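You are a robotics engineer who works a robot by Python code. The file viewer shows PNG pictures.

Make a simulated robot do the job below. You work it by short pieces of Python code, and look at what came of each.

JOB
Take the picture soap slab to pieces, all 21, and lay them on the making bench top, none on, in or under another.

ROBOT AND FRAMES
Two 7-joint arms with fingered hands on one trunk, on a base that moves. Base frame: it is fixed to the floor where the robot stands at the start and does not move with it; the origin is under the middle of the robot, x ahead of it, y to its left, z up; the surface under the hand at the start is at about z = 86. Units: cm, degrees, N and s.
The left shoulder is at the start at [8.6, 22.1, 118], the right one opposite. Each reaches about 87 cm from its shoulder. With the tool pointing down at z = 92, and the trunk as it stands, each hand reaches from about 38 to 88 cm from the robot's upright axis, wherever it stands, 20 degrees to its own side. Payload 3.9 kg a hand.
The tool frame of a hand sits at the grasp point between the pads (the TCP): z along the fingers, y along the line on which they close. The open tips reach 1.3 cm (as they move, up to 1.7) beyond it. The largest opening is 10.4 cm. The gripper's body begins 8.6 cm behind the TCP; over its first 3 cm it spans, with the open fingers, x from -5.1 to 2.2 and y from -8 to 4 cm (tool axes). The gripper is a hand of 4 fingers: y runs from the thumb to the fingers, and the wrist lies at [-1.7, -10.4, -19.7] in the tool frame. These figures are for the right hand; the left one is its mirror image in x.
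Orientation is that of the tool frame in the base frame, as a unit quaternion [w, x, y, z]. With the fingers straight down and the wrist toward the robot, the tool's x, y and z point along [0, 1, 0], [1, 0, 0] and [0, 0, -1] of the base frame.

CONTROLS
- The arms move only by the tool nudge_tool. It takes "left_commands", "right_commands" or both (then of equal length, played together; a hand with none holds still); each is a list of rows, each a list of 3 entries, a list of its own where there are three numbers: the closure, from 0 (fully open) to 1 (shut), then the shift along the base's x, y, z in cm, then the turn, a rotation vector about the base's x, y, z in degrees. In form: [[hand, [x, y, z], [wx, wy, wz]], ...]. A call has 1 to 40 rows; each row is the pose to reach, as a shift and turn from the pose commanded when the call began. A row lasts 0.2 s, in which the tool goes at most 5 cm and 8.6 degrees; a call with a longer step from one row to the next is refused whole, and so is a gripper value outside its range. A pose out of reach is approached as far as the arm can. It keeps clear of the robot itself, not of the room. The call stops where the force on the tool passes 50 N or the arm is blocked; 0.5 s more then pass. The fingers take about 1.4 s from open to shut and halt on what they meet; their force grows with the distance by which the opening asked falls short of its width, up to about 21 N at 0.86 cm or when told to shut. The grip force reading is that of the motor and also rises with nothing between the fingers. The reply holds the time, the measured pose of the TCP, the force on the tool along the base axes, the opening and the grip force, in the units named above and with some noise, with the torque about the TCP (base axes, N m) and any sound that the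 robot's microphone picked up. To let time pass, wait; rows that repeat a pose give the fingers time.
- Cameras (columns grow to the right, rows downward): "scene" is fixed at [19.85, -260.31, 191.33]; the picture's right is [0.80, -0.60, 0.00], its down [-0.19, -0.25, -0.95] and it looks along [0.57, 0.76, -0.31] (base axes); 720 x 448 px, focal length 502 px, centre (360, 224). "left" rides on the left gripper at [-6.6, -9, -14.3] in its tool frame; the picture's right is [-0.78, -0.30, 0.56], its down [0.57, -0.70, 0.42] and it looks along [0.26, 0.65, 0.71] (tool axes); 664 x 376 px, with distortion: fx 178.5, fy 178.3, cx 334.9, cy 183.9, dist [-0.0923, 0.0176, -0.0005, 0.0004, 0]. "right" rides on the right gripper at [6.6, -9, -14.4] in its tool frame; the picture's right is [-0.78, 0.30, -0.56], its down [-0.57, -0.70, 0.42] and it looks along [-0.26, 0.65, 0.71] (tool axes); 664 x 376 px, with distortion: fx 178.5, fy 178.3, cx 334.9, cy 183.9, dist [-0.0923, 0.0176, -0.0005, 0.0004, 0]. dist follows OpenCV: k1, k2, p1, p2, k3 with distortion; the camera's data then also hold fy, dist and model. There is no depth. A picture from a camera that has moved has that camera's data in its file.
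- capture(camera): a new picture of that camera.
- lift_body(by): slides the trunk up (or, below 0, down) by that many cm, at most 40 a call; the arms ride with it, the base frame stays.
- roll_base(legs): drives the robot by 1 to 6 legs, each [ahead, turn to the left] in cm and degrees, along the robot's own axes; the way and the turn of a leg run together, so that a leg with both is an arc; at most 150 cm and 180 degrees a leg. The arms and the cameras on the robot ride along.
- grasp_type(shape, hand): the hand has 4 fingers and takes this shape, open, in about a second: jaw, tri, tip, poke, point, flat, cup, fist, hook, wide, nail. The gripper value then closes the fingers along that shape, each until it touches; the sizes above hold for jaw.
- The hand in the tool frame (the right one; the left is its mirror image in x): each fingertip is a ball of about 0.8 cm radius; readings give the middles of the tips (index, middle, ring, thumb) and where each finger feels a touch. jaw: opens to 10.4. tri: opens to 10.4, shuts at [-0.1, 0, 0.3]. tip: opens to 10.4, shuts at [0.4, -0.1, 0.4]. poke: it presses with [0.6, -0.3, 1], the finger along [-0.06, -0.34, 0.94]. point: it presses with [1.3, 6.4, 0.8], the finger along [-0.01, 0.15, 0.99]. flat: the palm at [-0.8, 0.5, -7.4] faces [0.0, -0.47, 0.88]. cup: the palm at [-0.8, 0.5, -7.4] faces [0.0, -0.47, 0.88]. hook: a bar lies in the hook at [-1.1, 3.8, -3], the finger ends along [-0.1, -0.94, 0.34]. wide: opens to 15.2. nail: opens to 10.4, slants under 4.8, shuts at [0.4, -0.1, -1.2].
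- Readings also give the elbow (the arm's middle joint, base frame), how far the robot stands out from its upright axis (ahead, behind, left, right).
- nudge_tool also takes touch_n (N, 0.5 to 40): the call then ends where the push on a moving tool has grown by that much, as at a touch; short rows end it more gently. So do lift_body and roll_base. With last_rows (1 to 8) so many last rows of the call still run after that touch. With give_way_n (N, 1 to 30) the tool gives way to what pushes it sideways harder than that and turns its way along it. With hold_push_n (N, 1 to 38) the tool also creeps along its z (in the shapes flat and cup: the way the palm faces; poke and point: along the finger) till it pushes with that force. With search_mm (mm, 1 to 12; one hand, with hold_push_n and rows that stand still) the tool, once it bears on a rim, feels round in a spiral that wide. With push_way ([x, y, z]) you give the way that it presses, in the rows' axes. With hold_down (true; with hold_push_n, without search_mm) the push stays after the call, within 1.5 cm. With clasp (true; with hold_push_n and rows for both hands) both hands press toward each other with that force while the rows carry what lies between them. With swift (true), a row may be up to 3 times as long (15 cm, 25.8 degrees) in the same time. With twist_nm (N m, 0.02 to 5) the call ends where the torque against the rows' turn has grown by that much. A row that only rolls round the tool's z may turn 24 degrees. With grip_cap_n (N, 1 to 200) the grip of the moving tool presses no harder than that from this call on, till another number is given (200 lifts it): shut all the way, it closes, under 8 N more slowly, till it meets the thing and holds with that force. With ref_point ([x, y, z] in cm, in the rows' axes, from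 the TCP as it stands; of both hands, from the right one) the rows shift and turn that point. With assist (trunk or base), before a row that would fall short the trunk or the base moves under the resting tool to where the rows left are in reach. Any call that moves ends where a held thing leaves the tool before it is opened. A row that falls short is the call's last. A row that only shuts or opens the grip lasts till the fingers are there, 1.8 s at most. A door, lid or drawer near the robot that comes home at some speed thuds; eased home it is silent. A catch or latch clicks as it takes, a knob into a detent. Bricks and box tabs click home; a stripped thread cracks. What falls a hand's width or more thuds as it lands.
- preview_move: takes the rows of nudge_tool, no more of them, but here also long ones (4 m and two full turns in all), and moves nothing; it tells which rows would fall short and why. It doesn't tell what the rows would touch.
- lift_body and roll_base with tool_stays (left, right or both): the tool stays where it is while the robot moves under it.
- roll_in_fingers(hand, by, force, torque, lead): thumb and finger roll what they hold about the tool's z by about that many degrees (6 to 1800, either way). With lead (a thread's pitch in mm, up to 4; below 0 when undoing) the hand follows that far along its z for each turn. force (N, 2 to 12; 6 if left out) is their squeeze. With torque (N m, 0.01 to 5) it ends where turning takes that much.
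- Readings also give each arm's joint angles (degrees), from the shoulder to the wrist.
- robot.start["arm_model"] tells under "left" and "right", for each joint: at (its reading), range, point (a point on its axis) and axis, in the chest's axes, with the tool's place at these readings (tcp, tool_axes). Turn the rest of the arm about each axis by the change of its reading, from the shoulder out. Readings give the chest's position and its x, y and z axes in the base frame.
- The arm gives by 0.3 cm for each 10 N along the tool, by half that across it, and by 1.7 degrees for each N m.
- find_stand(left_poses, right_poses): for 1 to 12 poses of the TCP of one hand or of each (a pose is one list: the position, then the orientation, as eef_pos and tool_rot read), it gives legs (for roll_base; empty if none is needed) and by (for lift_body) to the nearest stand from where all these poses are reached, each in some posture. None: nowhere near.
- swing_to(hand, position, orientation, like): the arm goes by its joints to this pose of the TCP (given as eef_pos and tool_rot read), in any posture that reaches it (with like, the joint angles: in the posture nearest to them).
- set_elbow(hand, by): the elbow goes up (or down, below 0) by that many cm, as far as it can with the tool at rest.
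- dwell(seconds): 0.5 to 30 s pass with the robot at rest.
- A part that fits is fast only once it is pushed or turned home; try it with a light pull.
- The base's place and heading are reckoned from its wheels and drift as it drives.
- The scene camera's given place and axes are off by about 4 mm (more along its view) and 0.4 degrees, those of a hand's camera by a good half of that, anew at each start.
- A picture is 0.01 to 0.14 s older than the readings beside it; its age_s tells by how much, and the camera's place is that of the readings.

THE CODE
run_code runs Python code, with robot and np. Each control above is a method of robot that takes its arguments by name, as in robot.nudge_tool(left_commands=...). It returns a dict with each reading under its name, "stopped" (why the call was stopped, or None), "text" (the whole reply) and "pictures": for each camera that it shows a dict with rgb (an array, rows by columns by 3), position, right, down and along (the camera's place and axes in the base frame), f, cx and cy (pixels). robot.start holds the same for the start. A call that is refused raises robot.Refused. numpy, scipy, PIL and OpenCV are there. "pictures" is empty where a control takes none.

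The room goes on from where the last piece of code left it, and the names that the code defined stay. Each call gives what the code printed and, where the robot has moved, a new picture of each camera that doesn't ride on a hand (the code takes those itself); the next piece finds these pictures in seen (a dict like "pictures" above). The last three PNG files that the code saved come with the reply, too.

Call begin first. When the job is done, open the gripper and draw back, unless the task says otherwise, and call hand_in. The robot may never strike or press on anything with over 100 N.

Request:
begin()

```text
The code runs in /workdir/runs/start0.
t: 0.0
left_eef_pos: [55.95, 23.33, 111.52]
left_tool_rot: [0.0, 0.707, 0.707, 0.0]
left_ft_force: [0.3, -0.1, -0.6]
left_ft_torque: [-0.01, -0.02, 0.02]
left_grip_width: 10.38
left_grip_force: 0.1
left_shape: jaw
left_fingertips: [[-1.24, 5.86, 0.33], [1.12, 6.01, 0.42], [3.5, 6.0, -0.01], [-0.03, -5.99, 0.14]]
left_joint angles: [51.0, 78.3, -29.0, 125.6, 68.8, -85.8, 55.3]
left_elbow: [22.17, 48.06, 117.91]
right_eef_pos: [55.88, -14.79, 112.19]
right_tool_rot: [-0.001, 0.707, 0.707, 0.0]
right_ft_force: [-0.3, 0.8, -0.4]
right_ft_torque: [0.02, -0.03, -0.01]
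right_grip_width: 10.37
right_grip_force: 0.1
right_shape: jaw
right_fingertips: [[1.2, 5.88, 0.27], [-1.08, 6.0, 0.46], [-3.47, 5.93, -0.02], [0.03, -6.08, 0.09]]
right_joint angles: [64.8, 64.0, -31.2, 105.2, -114.8, 94.0, -134.9]
right_elbow: [28.52, -43.04, 118.08]
trunk travel left (down, up): [-62.5, 31.5]
robot x, y, heading: [-0.27, 0.22, 0.1]
stands out: [63.7, 23.5, 55.1, 50.9]
chest position: [0.06, -0.12, 117.29]
chest axes: [[1.0, 0.0, -0.0002], [0.0, 1.0, 0.0], [0.0002, 0.0, 1.0]]
at 0 s; pictures: scene
```

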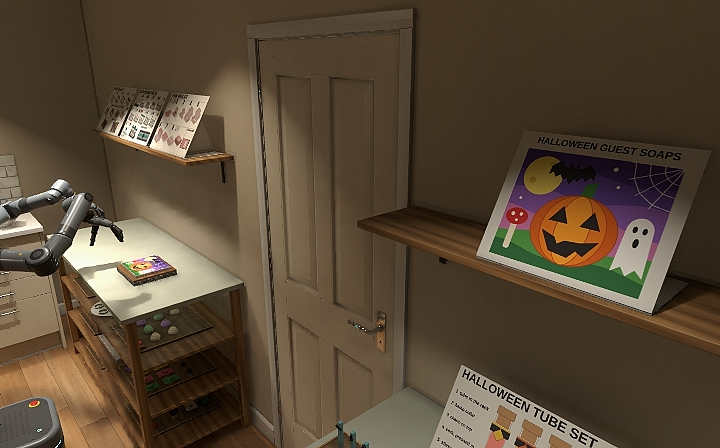

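```python
from PIL import Image
import cv2
def save(p,name,scale=1,box=None):
    im=Image.fromarray(p['rgb'])
    if box: im=im.crop(box)
    if scale!=1: im=im.resize((int(im.width*scale),int(im.height*scale)),Image.LANCZOS)
    im.save(name)
s=robot.start['pictures']['scene']
save(s,'scene.png',5,(40,180,260,340))
l=robot.capture(camera='left'); r=robot.capture(camera='right')
print(l['text'])
for k,v in l['pictures']['left'].items():
    if k!='rgb':print(k,v)
save(l['pictures']['left'],'l.png',2);save(r['pictures']['right'],'r.png',2)
print(robot.start.keys())
print(robot.start['arm_model'])
```

```text
taken
position [ 46.88  16.77 125.69]
right [-0.2964 -0.7754 -0.5576]
down [-0.7001  0.5735 -0.4254]
along [ 0.6496  0.2643 -0.7129]
f 178.5
cx 334.9
cy 183.9
fy 178.3
dist [-0.0923  0.0176 -0.0005  0.0004  0.    ]
model radial
age_s 0.108
dict_keys(['stopped', 'text', 't', 'left_eef_pos', 'left_tool_rot', 'left_ft_force', 'left_ft_torque', 'left_grip_width', 'left_grip_force', 'left_shape', 'left_fingertips', 'left_joint angles', 'left_elbow', 'right_eef_pos', 'right_tool_rot', 'right_ft_force', 'right_ft_torque', 'right_grip_width', 'right_grip_force', 'right_shape', 'right_fingertips', 'right_joint angles', 'right_elbow', 'trunk travel left (down, up)', 'robot x, y, heading', 'stands out', 'chest position', 'chest axes', 'pictures', 'arm_model'])
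{'left': {'at': [50.99, 78.34, -28.99, 125.6, 68.77, -85.76, 55.32], 'range': [[-66.0, 170.0], [-23.0, 147.0], [-147.0, 147.0], [2.0, 144.0], [-164.0, 164.0], [-115.0, 115.0], [-172.0, 172.0]], 'point': [[6.98, 15.35, 0.01], [8.57, 22.08, 0.74], [11.83, 30.11, 0.47], [22.04, 47.84, 0.8], [29.9, 40.54, 4.37], [45.47, 25.04, 13.97], [48.78, 25.03, 9.58]], 'axis': [[0.0001, -0.9553, -0.2955], [0.6293, -0.2297, 0.7425], [-0.3749, -0.9265, 0.0312], [0.2906, -0.1494, -0.9451], [-0.4975, 0.8201, -0.2826], [-0.6567, -0.5689, -0.4951], [-0.6021, 0.0001, 0.7984]], 'slides': [False, False, False, False, False, False, False], 'tcp': [55.92, 23.35, -5.68], 'tool_axes': [[0.0001, 1.0, 0.0], [1.0, -0.0001, 0.0003], [0.0003, 0.0, -1.0]]}, 'right': {'at': [64.79, 63.97, -31.25, 105.15, -114.83, 94.04, -134.89], 'range': [[-66.0, 170.0], [-23.0, 147.0], [-147.0, 147.0], [2.0, 144.0], [-164.0, 164.0], [-115.0, 115.0], [-172.0, 172.0]], 'point': [[6.98, -15.36, 0.01], [8.84, -21.96, 1.13], [14.21, -28.75, 0.59], [28.86, -43.03, 0.74], [36.86, -37.17, 6.16], [45.41, -16.44, 14.67], [48.72, -16.44, 10.28]], 'axis': [[-0.0001, -0.9553, 0.2955], [-0.4258, -0.2673, -0.8644], [0.6196, -0.7824, -0.0633], [-0.3428, -0.3423, 0.8748], [0.5196, 0.7068, 0.4801], [-0.5663, 0.7056, -0.4259], [0.6016, 0.0007, -0.7988]], 'slides': [False, False, False, False, False, False, False], 'tcp': [55.85, -14.75, -4.99], 'tool_axes': [[-0.0006, 1.0, 0.0005], [1.0, 0.0006, -0.0002], [-0.0002, 0.0005, -1.0]]}}
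at 0 s; pictures: scene.png, l.png, r.png
```

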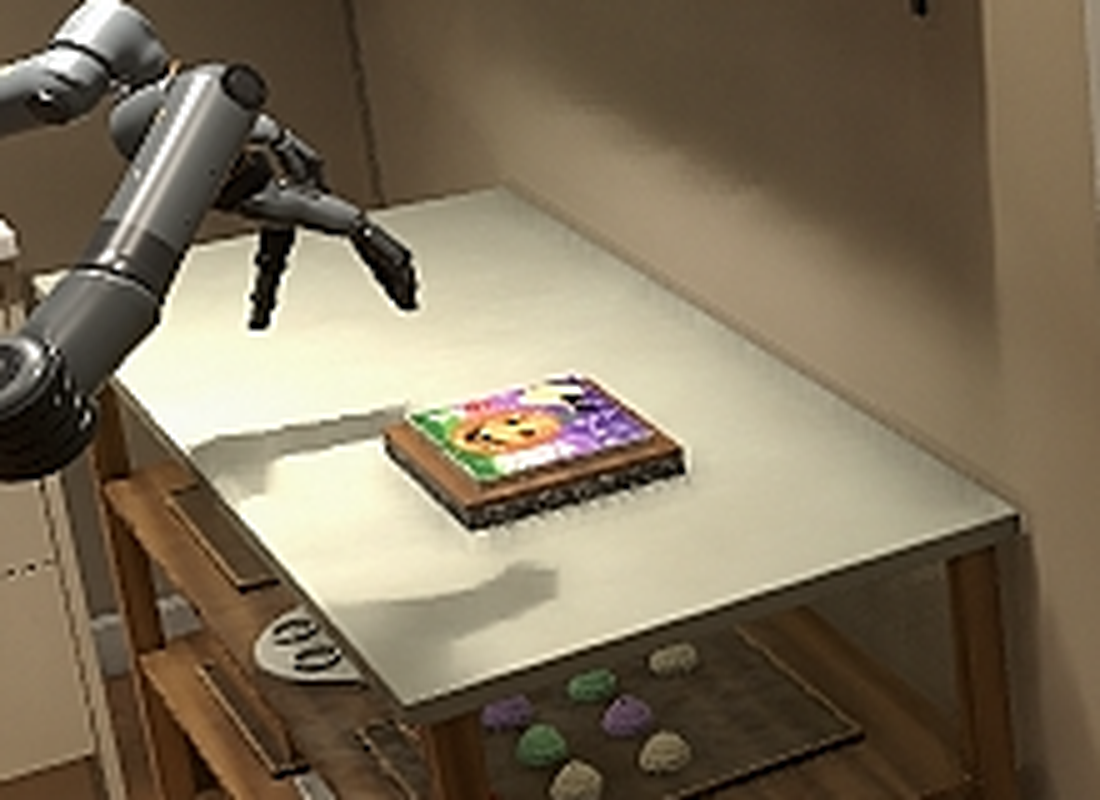

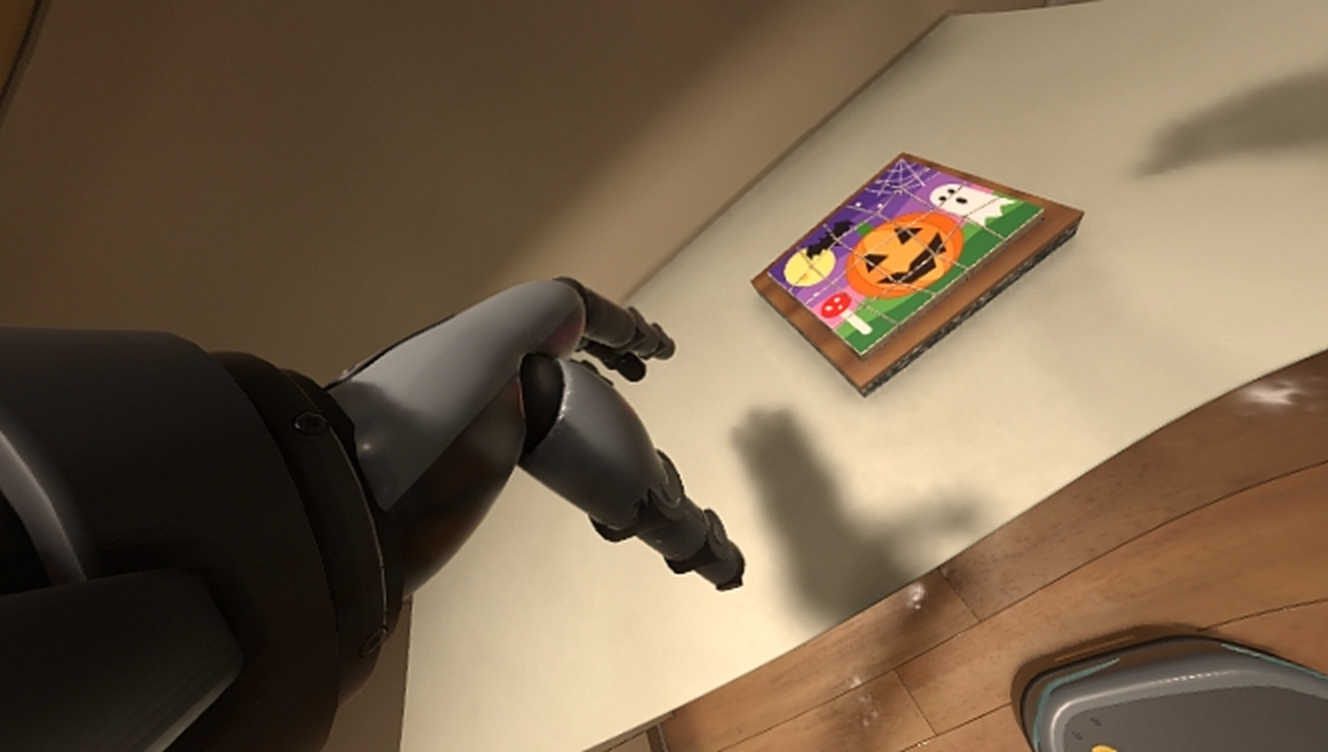

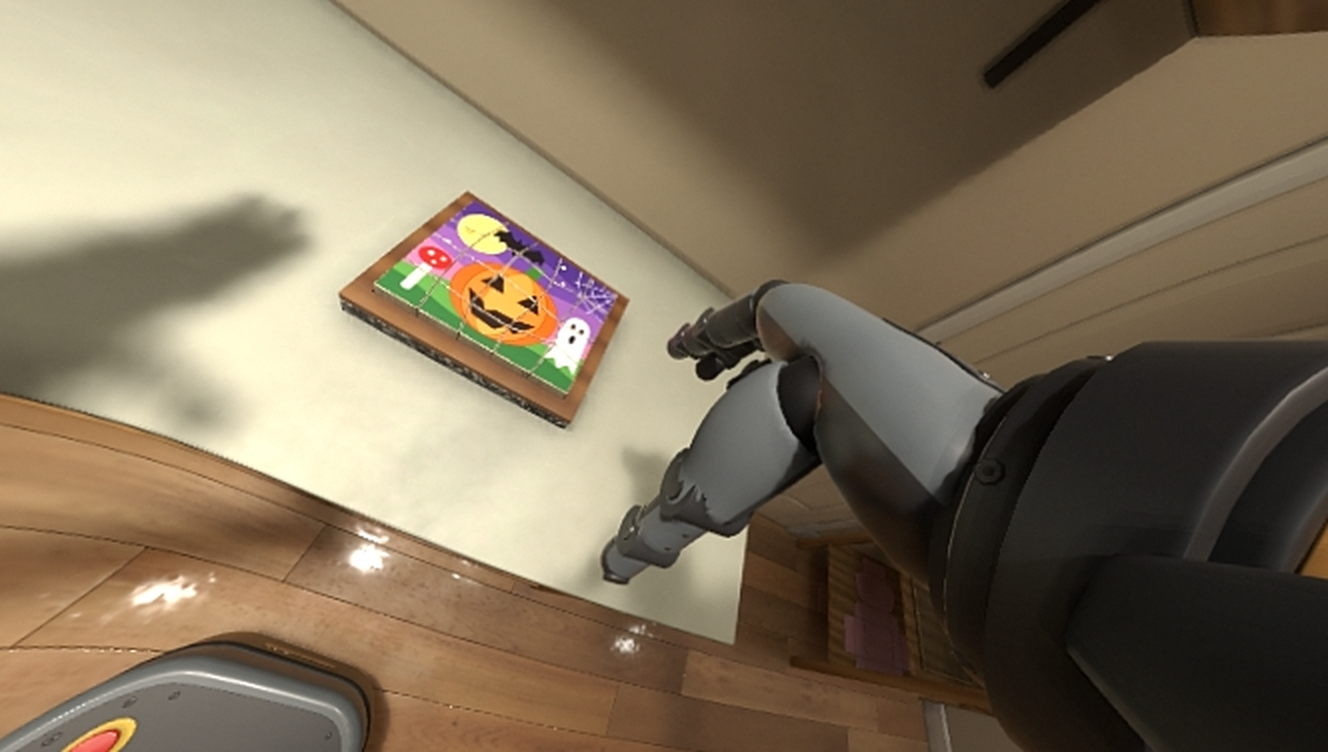

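```python
from scipy.spatial.transform import Rotation as Rot
def proj(p,P):
    P=np.asarray(P,float); d=P-np.array(p['position'])
    x=d@np.array(p['right']);y=d@np.array(p['down']);z=d@np.array(p['along'])
    x=x/z;y=y/z
    if 'dist' in p and p['dist'] is not None:
        k1,k2,p1,p2,k3=p['dist'];r2=x*x+y*y
        c=1+k1*r2+k2*r2*r2+k3*r2**3
        x,y=x*c+2*p1*x*y+p2*(r2+2*x*x), y*c+p1*(r2+2*y*y)+2*p2*x*y
    u=p['f']*x+p['cx'];v=p.get('fy',p['f'])*y+p['cy']
    u=np.where(z>0,u,-1e4)
    return np.stack([u,v],-1)
def ray(p,uv):
    uv=np.array(uv,float).reshape(-1,1,2)
    K=np.array([[p['f'],0,p['cx']],[0,p.get('fy',p['f']),p['cy']],[0,0,1.]])
    D=np.array(p['dist'],float) if p.get('dist') is not None else np.zeros(5)
    n=cv2.undistortPointsIter(uv,K,D,None,None,(cv2.TERM_CRITERIA_COUNT|cv2.TERM_CRITERIA_EPS,100,1e-9)).reshape(-1,2)
    d=n[:,:1]*np.array(p['right'])+n[:,1:]*np.array(p['down'])+np.array(p['along'])
    return d/np.linalg.norm(d,axis=1,keepdims=True)
def onz(p,uv,z):
    d=ray(p,uv);o=np.array(p['position'])
    return o+d*((z-o[2])/d[:,2:3])
def tri(obs):
    A=np.zeros((3,3));b=np.zeros(3)
    for p,uv in obs:
        d=ray(p,uv)[0];M=np.eye(3)-np.outer(d,d);A+=M;b+=M@np.array(p['position'])
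    X=np.linalg.solve(A,b)
    return X,[np.round(proj(p,X)-np.array(uv),1) for p,uv in obs]
def ortho(p,z,x0,x1,y0,y1,s=30,grid=2,name=None):
    # up = +x, left = +y
    xs=x1-(np.arange(int((x1-x0)*s))+.5)/s; ys=y1-(np.arange(int((y1-y0)*s))+.5)/s
    X,Y=np.meshgrid(xs,ys,indexing='ij')
    uv=proj(p,np.stack([X,Y,np.full_like(X,z)],-1)).astype(np.float32)
    im=cv2.remap(p['rgb'],uv[...,0],uv[...,1],cv2.INTER_CUBIC)
    im=np.ascontiguousarray(im)
    if grid:
        for x in np.arange(np.ceil(x0/grid)*grid,x1,grid):
            r=int((x1-x)*s);cv2.line(im,(0,r),(10,r),(0,255,255),1);cv2.putText(im,'%g'%x,(12,r+4),0,.4,(0,255,255),1)
        for y in np.arange(np.ceil(y0/grid)*grid,y1,grid):
            c=int((y1-y)*s);cv2.line(im,(c,0),(c,10),(0,255,255),1);cv2.putText(im,'%g'%y,(c-8,22),0,.4,(0,255,255),1)
    if name: Image.fromarray(im).save(name)
    return im
L0=l['pictures']['left'];R0=r['pictures']['right']
for nm,a,b in [('pic near-left',(860,353),(375,287)),('near-right',(1044,209),(567,394)),('far-left',(768,272),(474,201)),('base NL',(863,388),(339,292)),('base NR',(1083,213),(570,421)),('base FR',(904,153),(630,299)),('base FL',(751,282),(467,192)),('base NL bot',(864,397),(342,309))]:
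    print(nm,tri([(L0,np.array(a)/2),(R0,np.array(b)/2)]))
ortho(R0,86,35,105,-45,75,10,10,'o1.png');ortho(L0,86,35,105,-45,75,10,10,'o2.png')
ortho(R0,90,55,85,-18,12,30,2,'o3.png')
```

```text
pic near-left (array([65.05152976, 10.29537144, 90.48939885]), [array([0.1, 0.2]), array([ 0.1, -0.2])])
near-right (array([ 66.7688902 , -11.24131516,  90.8095142 ]), [array([-0.7, -0.7]), array([-0.5,  0.7])])
far-left (array([81.87563945, 11.80394541, 91.12415415]), [array([-0.3, -0.4]), array([-0.3,  0.5])])
base NL (array([62.46022428, 12.17965123, 89.76983295]), [array([-1. , -1.4]), array([-1.3,  1.3])])
base NR (array([ 64.75433057, -13.21625708,  89.71637831]), [array([-0.8, -0.6]), array([-0.4,  0.7])])
base FR (array([ 85.86076278, -11.48571176,  89.98599258]), [array([-0.8, -1.2]), array([-0.8,  1.1])])
base FL (array([83.91099706, 14.16652164, 89.58919306]), [array([-0.4, -0.5]), array([-0.4,  0.5])])
base NL bot (array([62.65991867, 12.31920044, 86.69546832]), [array([-0.4, -0.6]), array([-0.5,  0.6])])
at 0 s; pictures: o1.png, o2.png, o3.png
```

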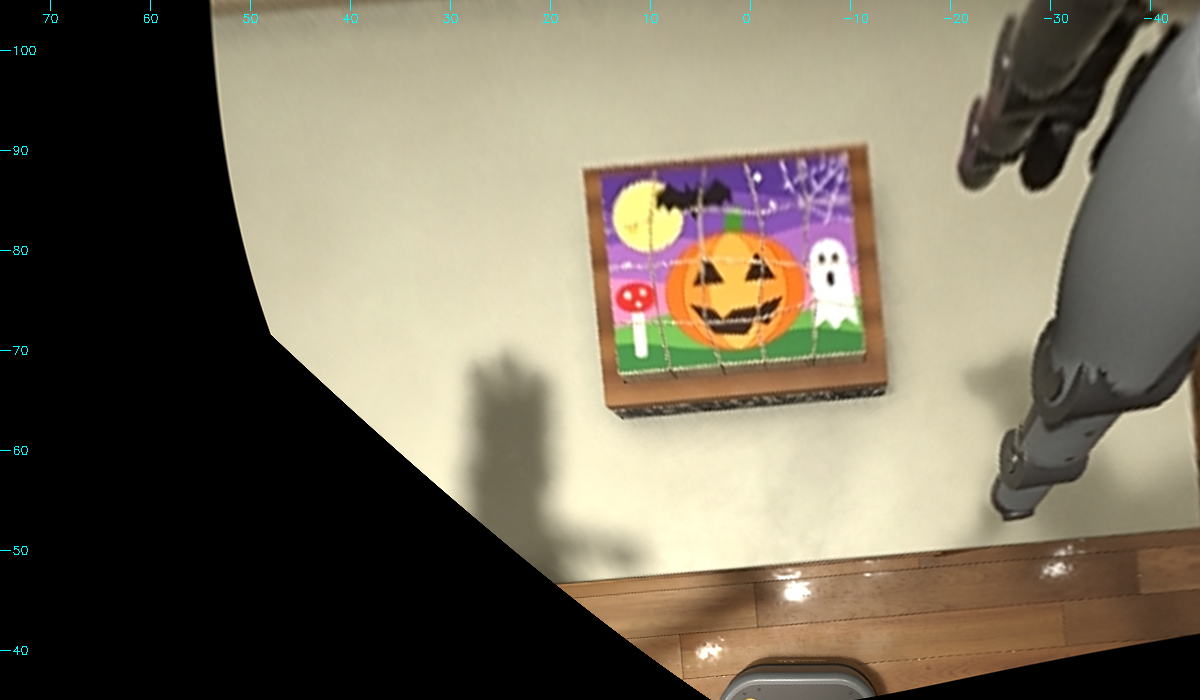

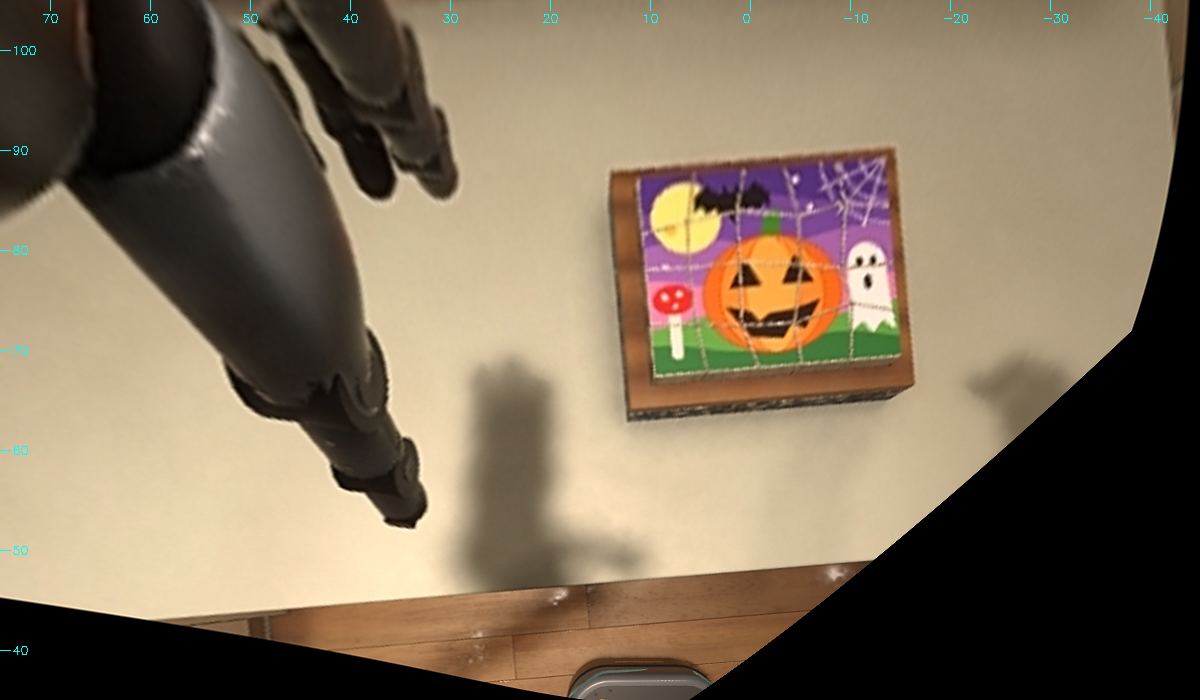

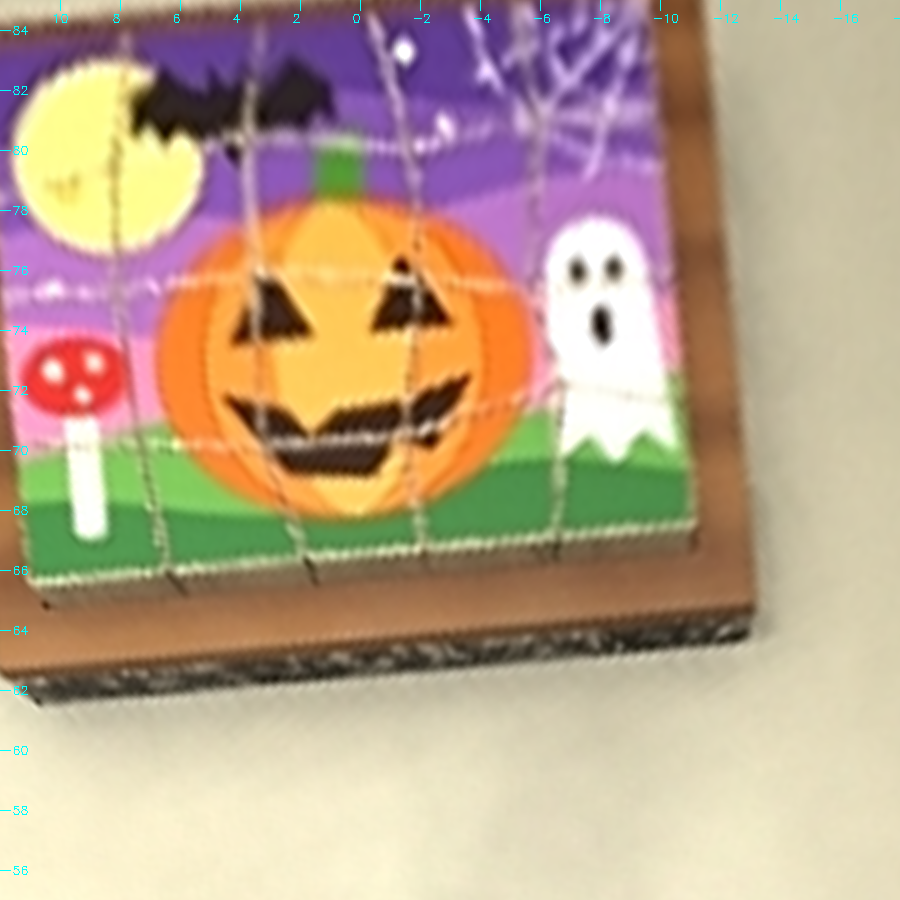

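```python
ST={'last':robot.start}
def upd(r):
    if 'right_eef_pos' in r: ST['last']=r
    return r
def pose(h):
    r=ST['last'];q=r[h+'_tool_rot']
    return np.array(r[h+'_eef_pos'],float),Rot.from_quat([q[1],q[2],q[3],q[0]])
RD=Rot.from_matrix(np.array([[0,1,0],[1,0,0],[0,0,-1]]).T)
def Rz(a): return Rot.from_euler('z',a,degrees=True)
def Ry(a): return Rot.from_euler('y',a,degrees=True)
def Rx(a): return Rot.from_euler('x',a,degrees=True)
def quat(R):
    q=R.as_quat();return [q[3],q[0],q[1],q[2]]
GR={'left':0.,'right':0.}
def mkrows(h,wps,step=4.0,ast=7.5):
    p0,R0=pose(h);p,R=p0,R0;g=GR[h];rows=[]
    for w in wps:
        p1=np.array(w[0],float) if w[0] is not None else p
        R1=w[1] if len(w)>1 and w[1] is not None else R
        g1=w[2] if len(w)>2 and w[2] is not None else g
        st=w[3] if len(w)>3 else step
        rv=(R1*R.inv()).as_rotvec()
        n=max(1,int(np.ceil(max(np.linalg.norm(p1-p)/st,np.degrees(np.linalg.norm(rv))/ast))))
        for i in range(1,n+1):
            t=i/n;Ri=Rot.from_rotvec(rv*t)*R
            rows.append([float(g1),(p+(p1-p)*t-p0).tolist(),np.degrees((Ri*R0.inv()).as_rotvec()).tolist()])
        p,R,g=p1,R1,g1
    return rows,g
def brief(r,h):
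    return '%s t=%.1f pos=%s F=%s w=%.2f gf=%.1f stop=%s'%(h,r['t'],r[h+'_eef_pos'],r[h+'_ft_force'],r[h+'_grip_width'],r[h+'_grip_force'],r['stopped'])
def path(h,wps,step=4.0,v=True,**kw):
    rows,g=mkrows(h,wps,step)
    r=upd(robot.nudge_tool(**{h+'_commands':rows},**kw));GR[h]=g
    if v: print(brief(r,h))
    if 'sound' in r['text'] or 'heard' in r['text']: print('SOUND',[x for x in r['text'].split('\n') if 'sound' in x or 'heard' in x])
    return r
def mv(h,p=None,R=None,g=None,step=4.0,**kw): return path(h,[(p,R,g)],step,**kw)
def prev(h,wps):
    rows,g=mkrows(h,wps,20,30);return robot.preview_move(**{h+'_commands':rows})['text']
def cap(h): return robot.capture(camera=h)['pictures'][h]
r=mv('right',[68,-19,96],RD)
print(r['text'])
R1=cap('right');save(R1,'r.png',2)
ortho(R1,90.8,58,90,-16,16,30,2,'o3.png')
save(R1,'rz.png',4,(100,60,400,300))
```

```text
right t=1.9 pos=[67.92, -18.84, 96.11] F=[0.3, 0.0, 0.6] w=10.35 gf=0.1 stop=None
t: 1.9
left_eef_pos: [55.93, 23.35, 111.52]
left_tool_rot: [0.0, 0.707, 0.707, 0.0]
left_ft_force: [-1.0, -0.1, -1.3]
left_ft_torque: [0.03, 0.01, 0.01]
left_grip_width: 10.38
left_grip_force: 0.2
left_shape: jaw
left_fingertips: [[-1.24, 5.86, 0.33], [1.12, 6.01, 0.42], [3.5, 6.0, -0.01], [-0.03, -5.99, 0.14]]
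left_joint angles: [50.8, 78.3, -29.1, 125.6, 68.6, -85.6, 55.3]
left_elbow: [22.09, 48.04, 118.02]
right_eef_pos: [67.92, -18.84, 96.11]
right_tool_rot: [-0.002, 0.706, 0.708, 0.0]
right_ft_force: [0.3, 0.0, 0.6]
right_ft_torque: [0.02, 0.01, -0.01]
right_grip_width: 10.35
right_grip_force: 0.1
right_shape: jaw
right_fingertips: [[1.2, 5.88, 0.27], [-1.08, 6.0, 0.46], [-3.5, 6.05, 0.03], [0.03, -6.08, 0.09]]
right_joint angles: [55.6, 54.2, -40.1, 82.0, -126.3, 70.1, -147.3]
right_elbow: [29.94, -40.83, 111.5]
right joints allow a turn about the tool's z of: [110.0, -20.0]
trunk travel left (down, up): [-62.5, 31.5]
robot x, y, heading: [-0.27, 0.22, 0.1]
stands out: [75.6, 23.5, 55.1, 48.4]
chest position: [-0.1, 0.04, 117.29]
chest axes: [[1.0, 0.0, 0.0003], [0.0, 1.0, -0.0001], [-0.0003, 0.0001, 1.0]]
at 2 s; pictures: scene, r.png, o3.png, rz.png
```

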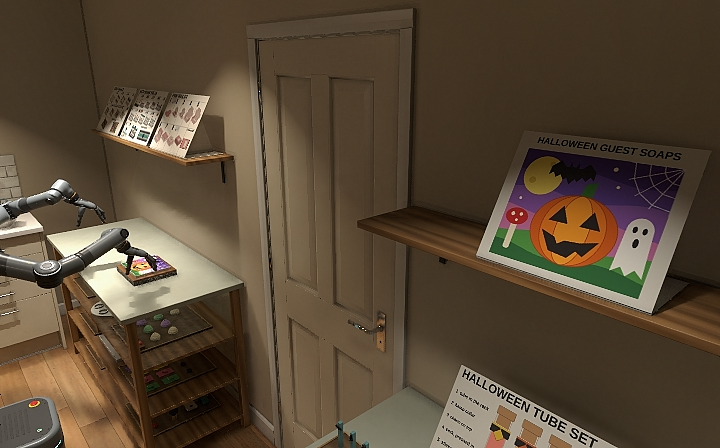

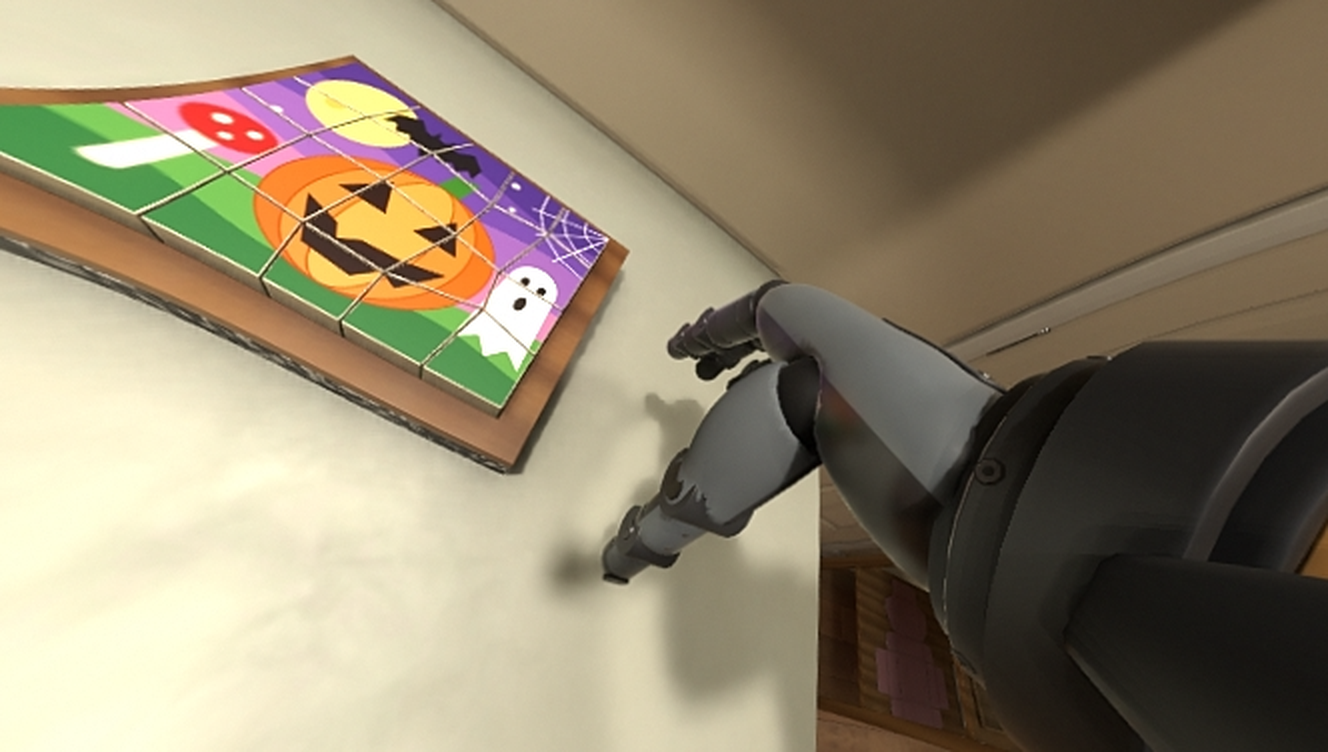

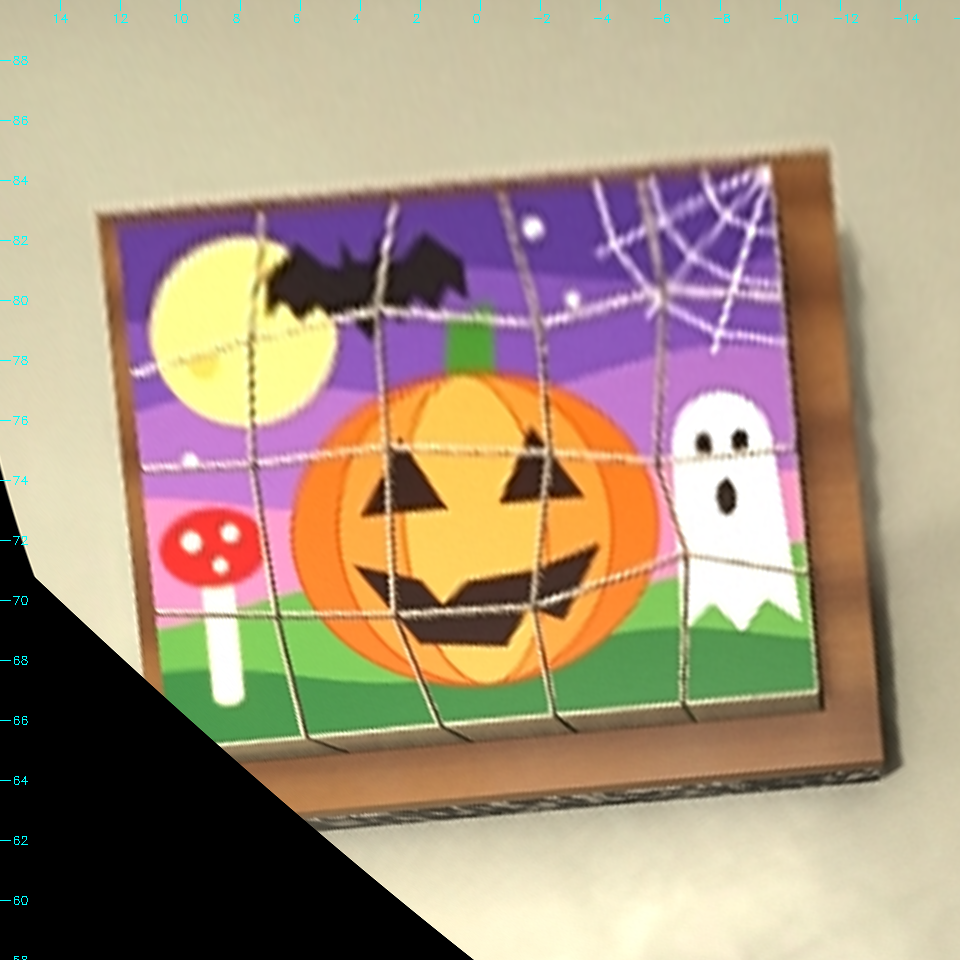

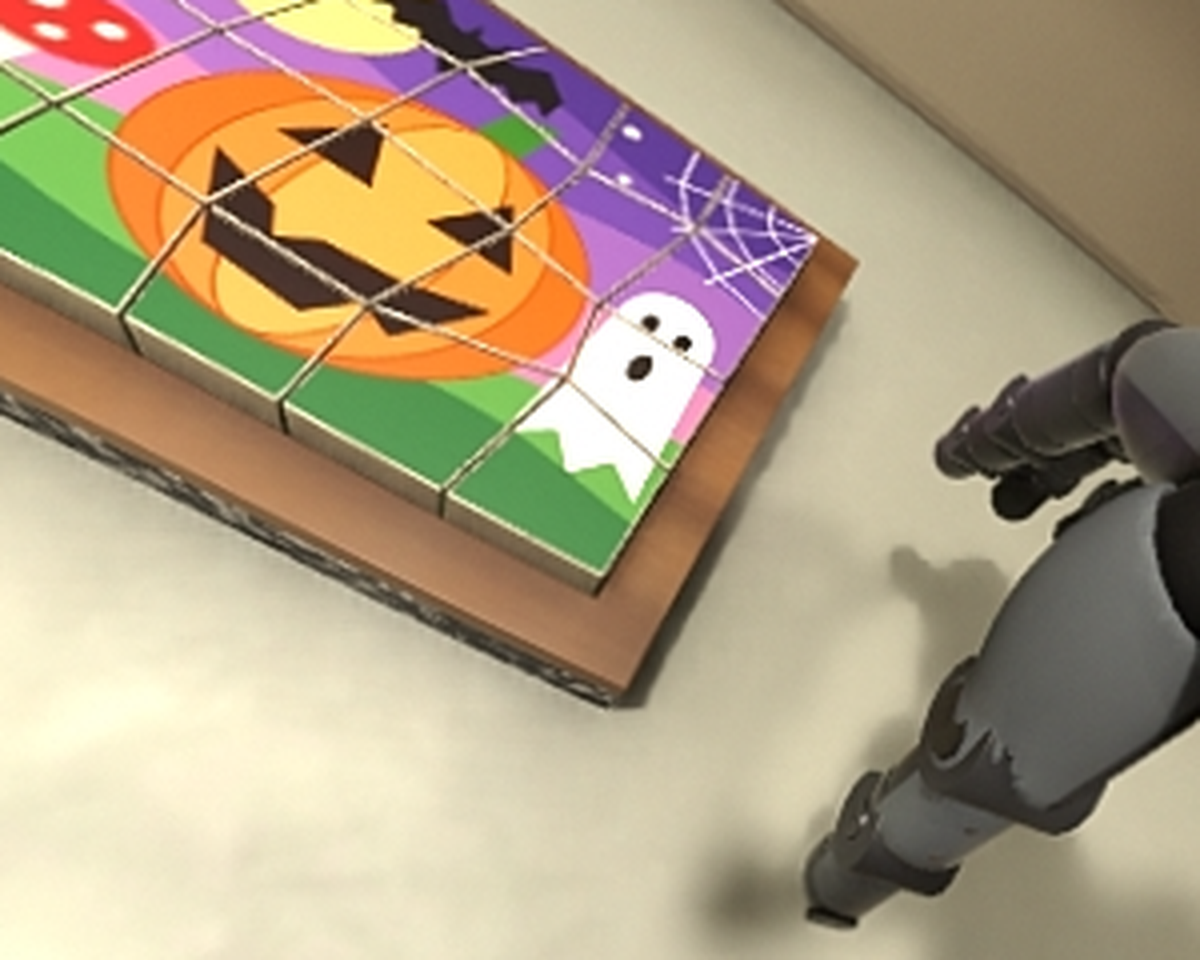

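```python
import time
r=upd(robot.grasp_type(shape='tip',hand='right'));print(r['right_fingertips'],r['right_grip_width'])
for g in [0.2,0.4,0.5,0.6,0.8,1.0]:
    r=mv('right',g=g,v=False);print(g,r['right_fingertips'],r['right_grip_width'],r['right_grip_force'])
save(cap('right'),'r.png',2)
mv('right',g=0)
Rt=Ry(-35)*RD
print(prev('right',[([62,-15,100],Rt)]))
mv('right',[62,-15,100],Rt)
R2=cap('right');print(R2['position']);save(R2,'r2.png',2)
save(R2,'rz.png',4,(60,130,360,370))
```

```text
[[1.2, 5.83, 0.41], [-1.14, -0.29, -4.38], [-2.92, -0.67, -5.01], [0.03, -6.08, 0.09]] 9.81
0.2 [[1.11, 4.8, 0.38], [-1.03, -0.34, -4.53], [-3.01, -0.67, -5.44], [0.04, -4.94, 0.25]] 8.4 0.1
0.4 [[1.04, 3.76, 0.34], [-1.03, -0.34, -4.53], [-3.01, -0.67, -5.44], [0.05, -3.94, 0.34]] 6.26 0.0
0.5 [[0.97, 3.15, 0.3], [-1.13, -0.41, -4.58], [-3.01, -0.67, -5.44], [-0.05, -3.53, 0.31]] 5.11 0.1
0.6 [[0.87, 2.71, 0.44], [-1.16, -0.33, -4.56], [-3.01, -0.67, -5.44], [0.02, -2.9, 0.33]] 4.22 0.0
0.8 [[0.78, 1.68, 0.38], [-1.16, -0.33, -4.56], [-3.01, -0.67, -5.44], [-0.04, -1.88, 0.29]] 2.08 0.0
1.0 [[0.74, 0.06, 0.25], [-1.07, -0.34, -4.9], [-2.94, -0.72, -5.77], [-0.33, -0.4, 0.06]] 0.0 21.4
right t=15.6 pos=[67.94, -18.85, 96.1] F=[0.5, 0.2, 0.2] w=9.73 gf=0.1 stop=None
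every row is in reach
right fingertips at the last pose, as now bent (base frame): [[67.0, -13.9, 103.0], [59.1, -16.2, 103.4], [58.4, -18.1, 104.0], [57.2, -15.1, 96.4]]
right t=18.1 pos=[62.11, -14.97, 100.11] F=[1.0, -0.4, -0.1] w=9.73 gf=0.1 stop=None
[ 46.44  -8.33 106.54]
at 18 s; pictures: scene, r.png, r2.png, rz.png
```

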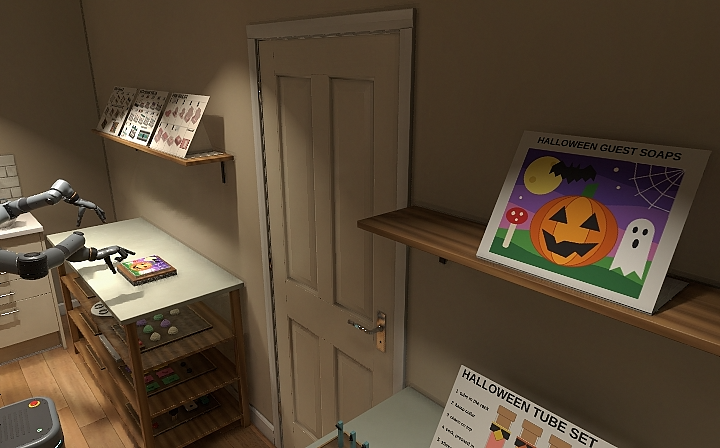

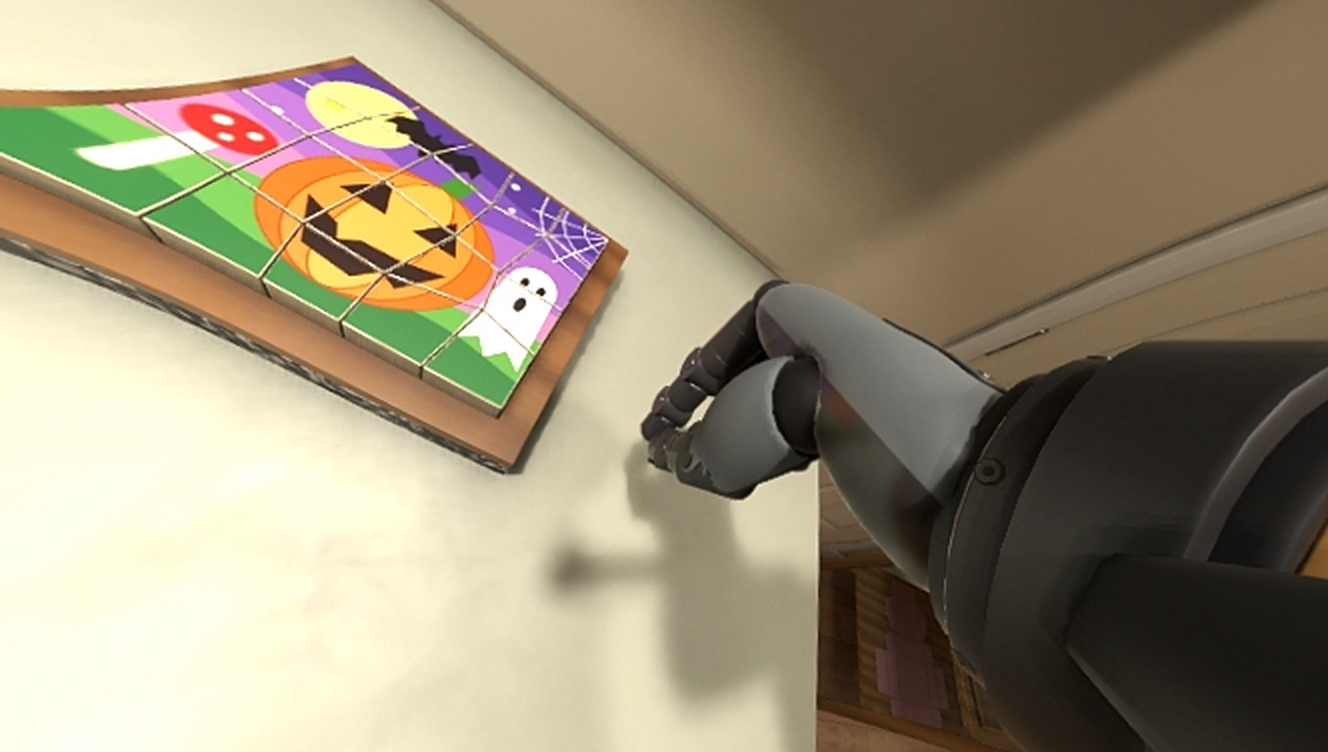

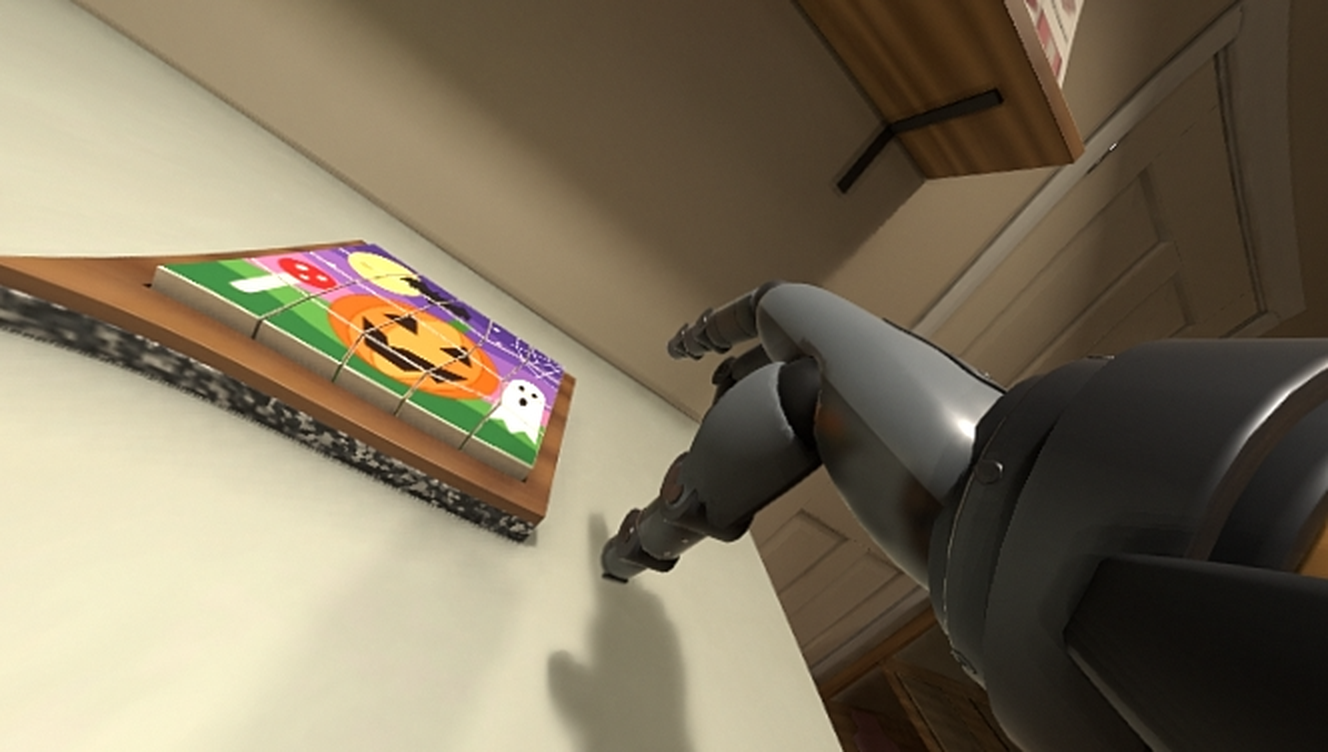

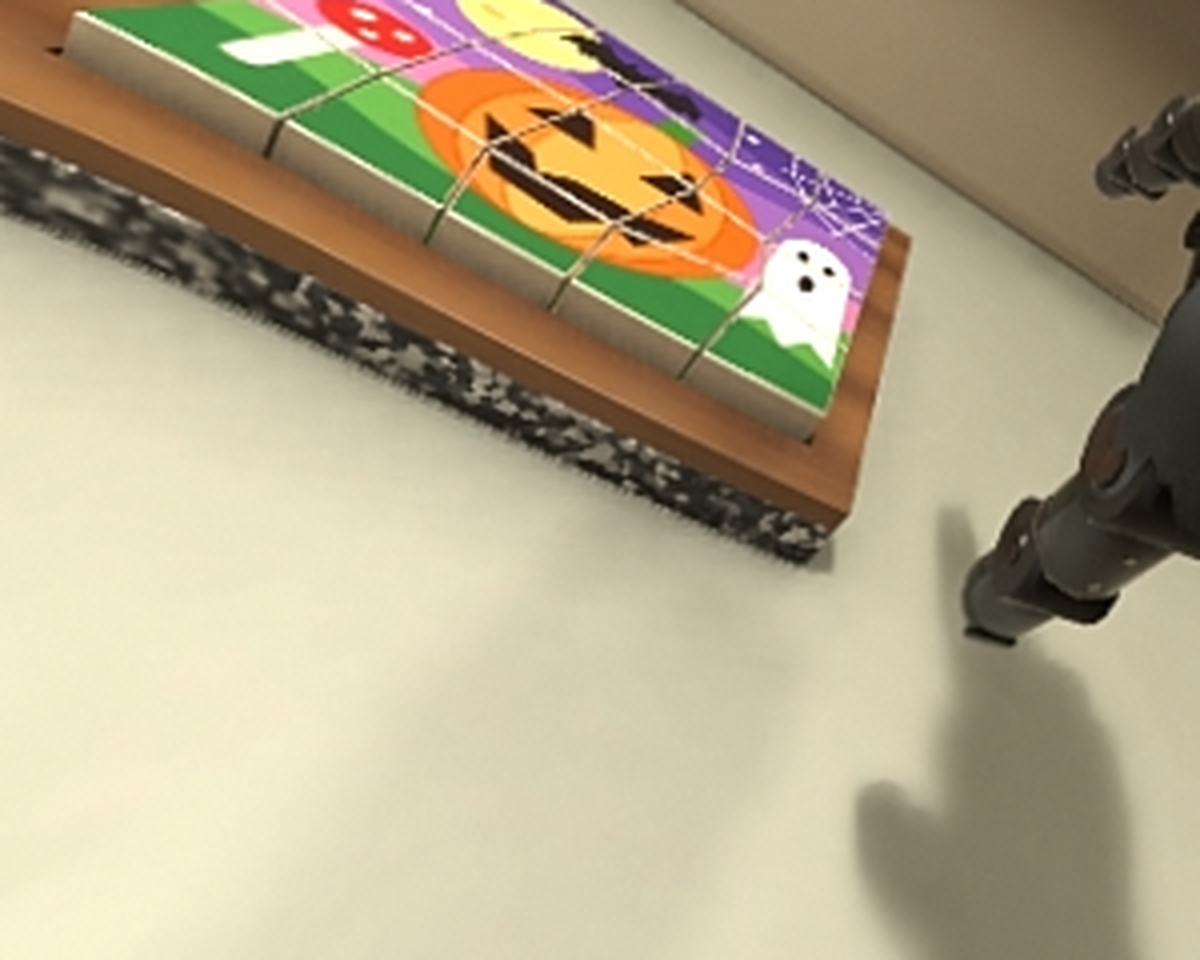

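```python
def still(h,n=4,**kw):
    r=upd(robot.nudge_tool(**{h+'_commands':[[GR[h],[0,0,0],[0,0,0]]]*n},**kw));return r
YAW=4.7
RS=Rz(YAW)*RD
mv('right',[66,-18,96],RS)
r=upd(robot.grasp_type(shape='poke',hand='right'));print(r['right_fingertips']);GR['right']=0
def tipw(h,i=0):
    p,R=pose(h);return p+R.apply(ST['last'][h+'_fingertips'][i])
def probe(h,x,y,z0,z1,tn=2):
    off=tipw(h)-pose(h)[0]
    p=pose(h)[0]
    path(h,[([p[0],p[1],max(p[2],93.5)],),([x-off[0],y-off[1],max(93.5,z0)],),([x-off[0],y-off[1],z0],)],v=False)
    r=mv(h,[x-off[0],y-off[1],z1],step=0.2,touch_n=tn)
    r=still(h);print('  tip',tipw(h).round(2),[x for x in r['text'].split('\n') if 'touch' in x or 'mean' in x], r[h+'_ft_force'])
    return r
r=probe('right',64,-19,89.5,85.5)
print(r['text'])
```

```text
right t=22.7 pos=[65.95, -18.12, 95.94] F=[0.6, 0.7, -0.1] w=9.73 gf=0.0 stop=None
[[0.59, -0.87, -0.07], [-1.14, -0.34, -4.03], [-2.98, -0.69, -4.87], [1.8, 0.3, -3.38]]
right t=29.6 pos=[64.87, -19.63, 86.59] F=[-1.0, 0.0, 1.9] w=0.02 gf=0.1 stop=stopped in row 17 (right hand): the force on the tool changed by as much as was asked; the commanded pose now lies on the row's line, as far along as the tool got
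  tip [ 63.9  -19.04  86.91] ['left_mean force: [-0.06, -0.01, -0.2]', 'right_mean force: [-1.04, -0.38, 3.92]', 'right_touch: [[1.01, -0.87, 0.79], -, -, -]'] [-1.0, -0.3, 4.6]
t: 30.9
left_eef_pos: [55.9, 23.37, 111.5]
left_tool_rot: [0.0, 0.707, 0.707, 0.0]
left_ft_force: [-0.5, -0.3, 0.0]
left_mean force: [-0.06, -0.01, -0.2]
left_ft_torque: [0.02, 0.03, -0.01]
left_grip_width: 10.38
left_grip_force: 0.0
left_shape: jaw
left_fingertips: [[-1.24, 5.86, 0.33], [1.12, 6.01, 0.42], [3.5, 6.0, -0.01], [-0.03, -5.99, 0.14]]
left_joint angles: [49.9, 77.9, -28.7, 125.8, 67.8, -85.6, 55.4]
left_elbow: [21.95, 47.76, 118.73]
right_eef_pos: [64.96, -19.55, 86.79]
right_tool_rot: [0.0, 0.678, 0.735, 0.0]
right_ft_force: [-1.0, -0.3, 4.6]
right_mean force: [-1.04, -0.38, 3.92]
right_ft_torque: [0.07, 0.06, -0.01]
right_grip_width: 0.02
right_grip_force: 0.0
right_shape: poke
right_fingertips: [[0.59, -1.02, -0.12], [-1.1, -0.31, -4.61], [-3.08, -0.65, -5.39], [1.88, 0.34, -3.22]]
right_touch: [[1.01, -0.87, 0.79], -, -, -]
right_joint angles: [62.5, 63.1, -68.9, 84.7, -117.8, 48.1, -139.7]
right_elbow: [28.91, -43.04, 115.58]
right joints allow a turn about the tool's z of: [130.0, -10.0]
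trunk travel left (down, up): [-63.1, 30.9]
robot x, y, heading: [-0.27, 0.22, 0.1]
stands out: [69.3, 23.5, 55.1, 49.5]
chest position: [-0.12, 0.05, 117.84]
chest axes: [[1.0, 0.0, 0.0007], [0.0, 1.0, -0.0001], [-0.0007, 0.0001, 1.0]]
at 31 s; pictures: scene
```

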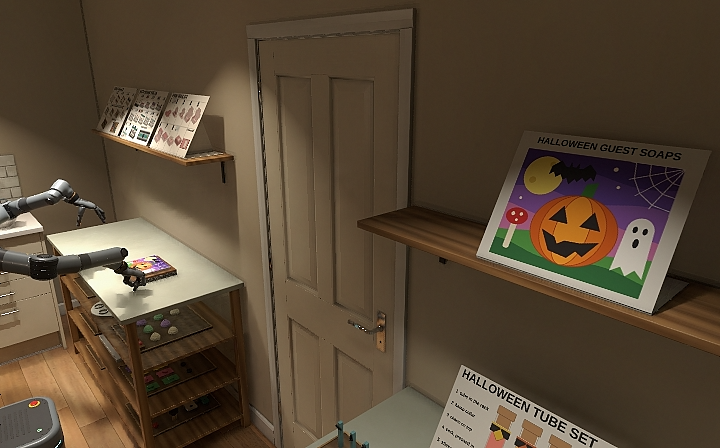

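```python
def mf(h): return np.array(ST['last'].get(h+'_mean force',ST['last'][h+'_ft_force']))
for i in range(3):
    p=pose('right')[0]
    r=robot.nudge_tool(right_commands=[[0,[-0.1*k,0,0],[0,0,0]] for k in range(1,6)]+[[0,[-0.5,0,0],[0,0,0]]]*4);upd(r)
    print(pose('right')[0],mf('right'),r['right_fingertips'][0],r['right_touch'])
r=probe('right',65.4,-9,92,88.5)
r=probe('right',69,-9,93,89.5)
mv('right',pose('right')[0]+[0,0,3])
```

```text
[ 64.57 -19.57  86.91] [ 0.61 -1.54  6.28] [0.58, -0.62, -0.07] [[1.1, -0.57, 0.89], None, None, None]
[ 63.92 -19.48  86.89] [0.59 0.12 4.11] [0.6, -0.91, -0.09] [[1.03, -0.87, 0.75], None, None, None]
[ 63.38 -19.63  86.68] [ 0.46 -0.15  3.91] [0.69, -0.92, -0.25] [[0.98, -0.89, 0.76], None, None, None]
right t=42.6 pos=[66.3, -9.64, 89.98] F=[-1.3, -1.2, 4.8] w=0.02 gf=0.1 stop=stopped in row 13 (right hand): the force on the tool changed by as much as was asked; the commanded pose now lies on the row's line, as far along as the tool got
  tip [65.54 -9.11 90.13] ['left_mean force: [0.03, 0.15, 0.21]', 'right_mean force: [-1.56, -0.52, 5.86]', 'right_touch: [[1.02, -0.51, 0.88], -, -, -]'] [-4.5, -0.5, 7.8]
right t=47.0 pos=[69.7, -9.62, 91.77] F=[0.0, -0.3, 0.7] w=0.02 gf=0.1 stop=stopped in row 7 (right hand): the force on the tool changed by as much as was asked; the commanded pose now lies on the row's line, as far along as the tool got
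  tip [69.61 -8.88 91.45] ['left_mean force: [0.17, -0.22, -0.1]', 'right_mean force: [-0.18, -0.07, 0.95]'] [0.5, -0.8, 0.2]
right t=48.7 pos=[69.71, -9.61, 94.65] F=[-0.3, -0.5, 0.7] w=0.02 gf=0.1 stop=None
at 49 s; pictures: scene
```

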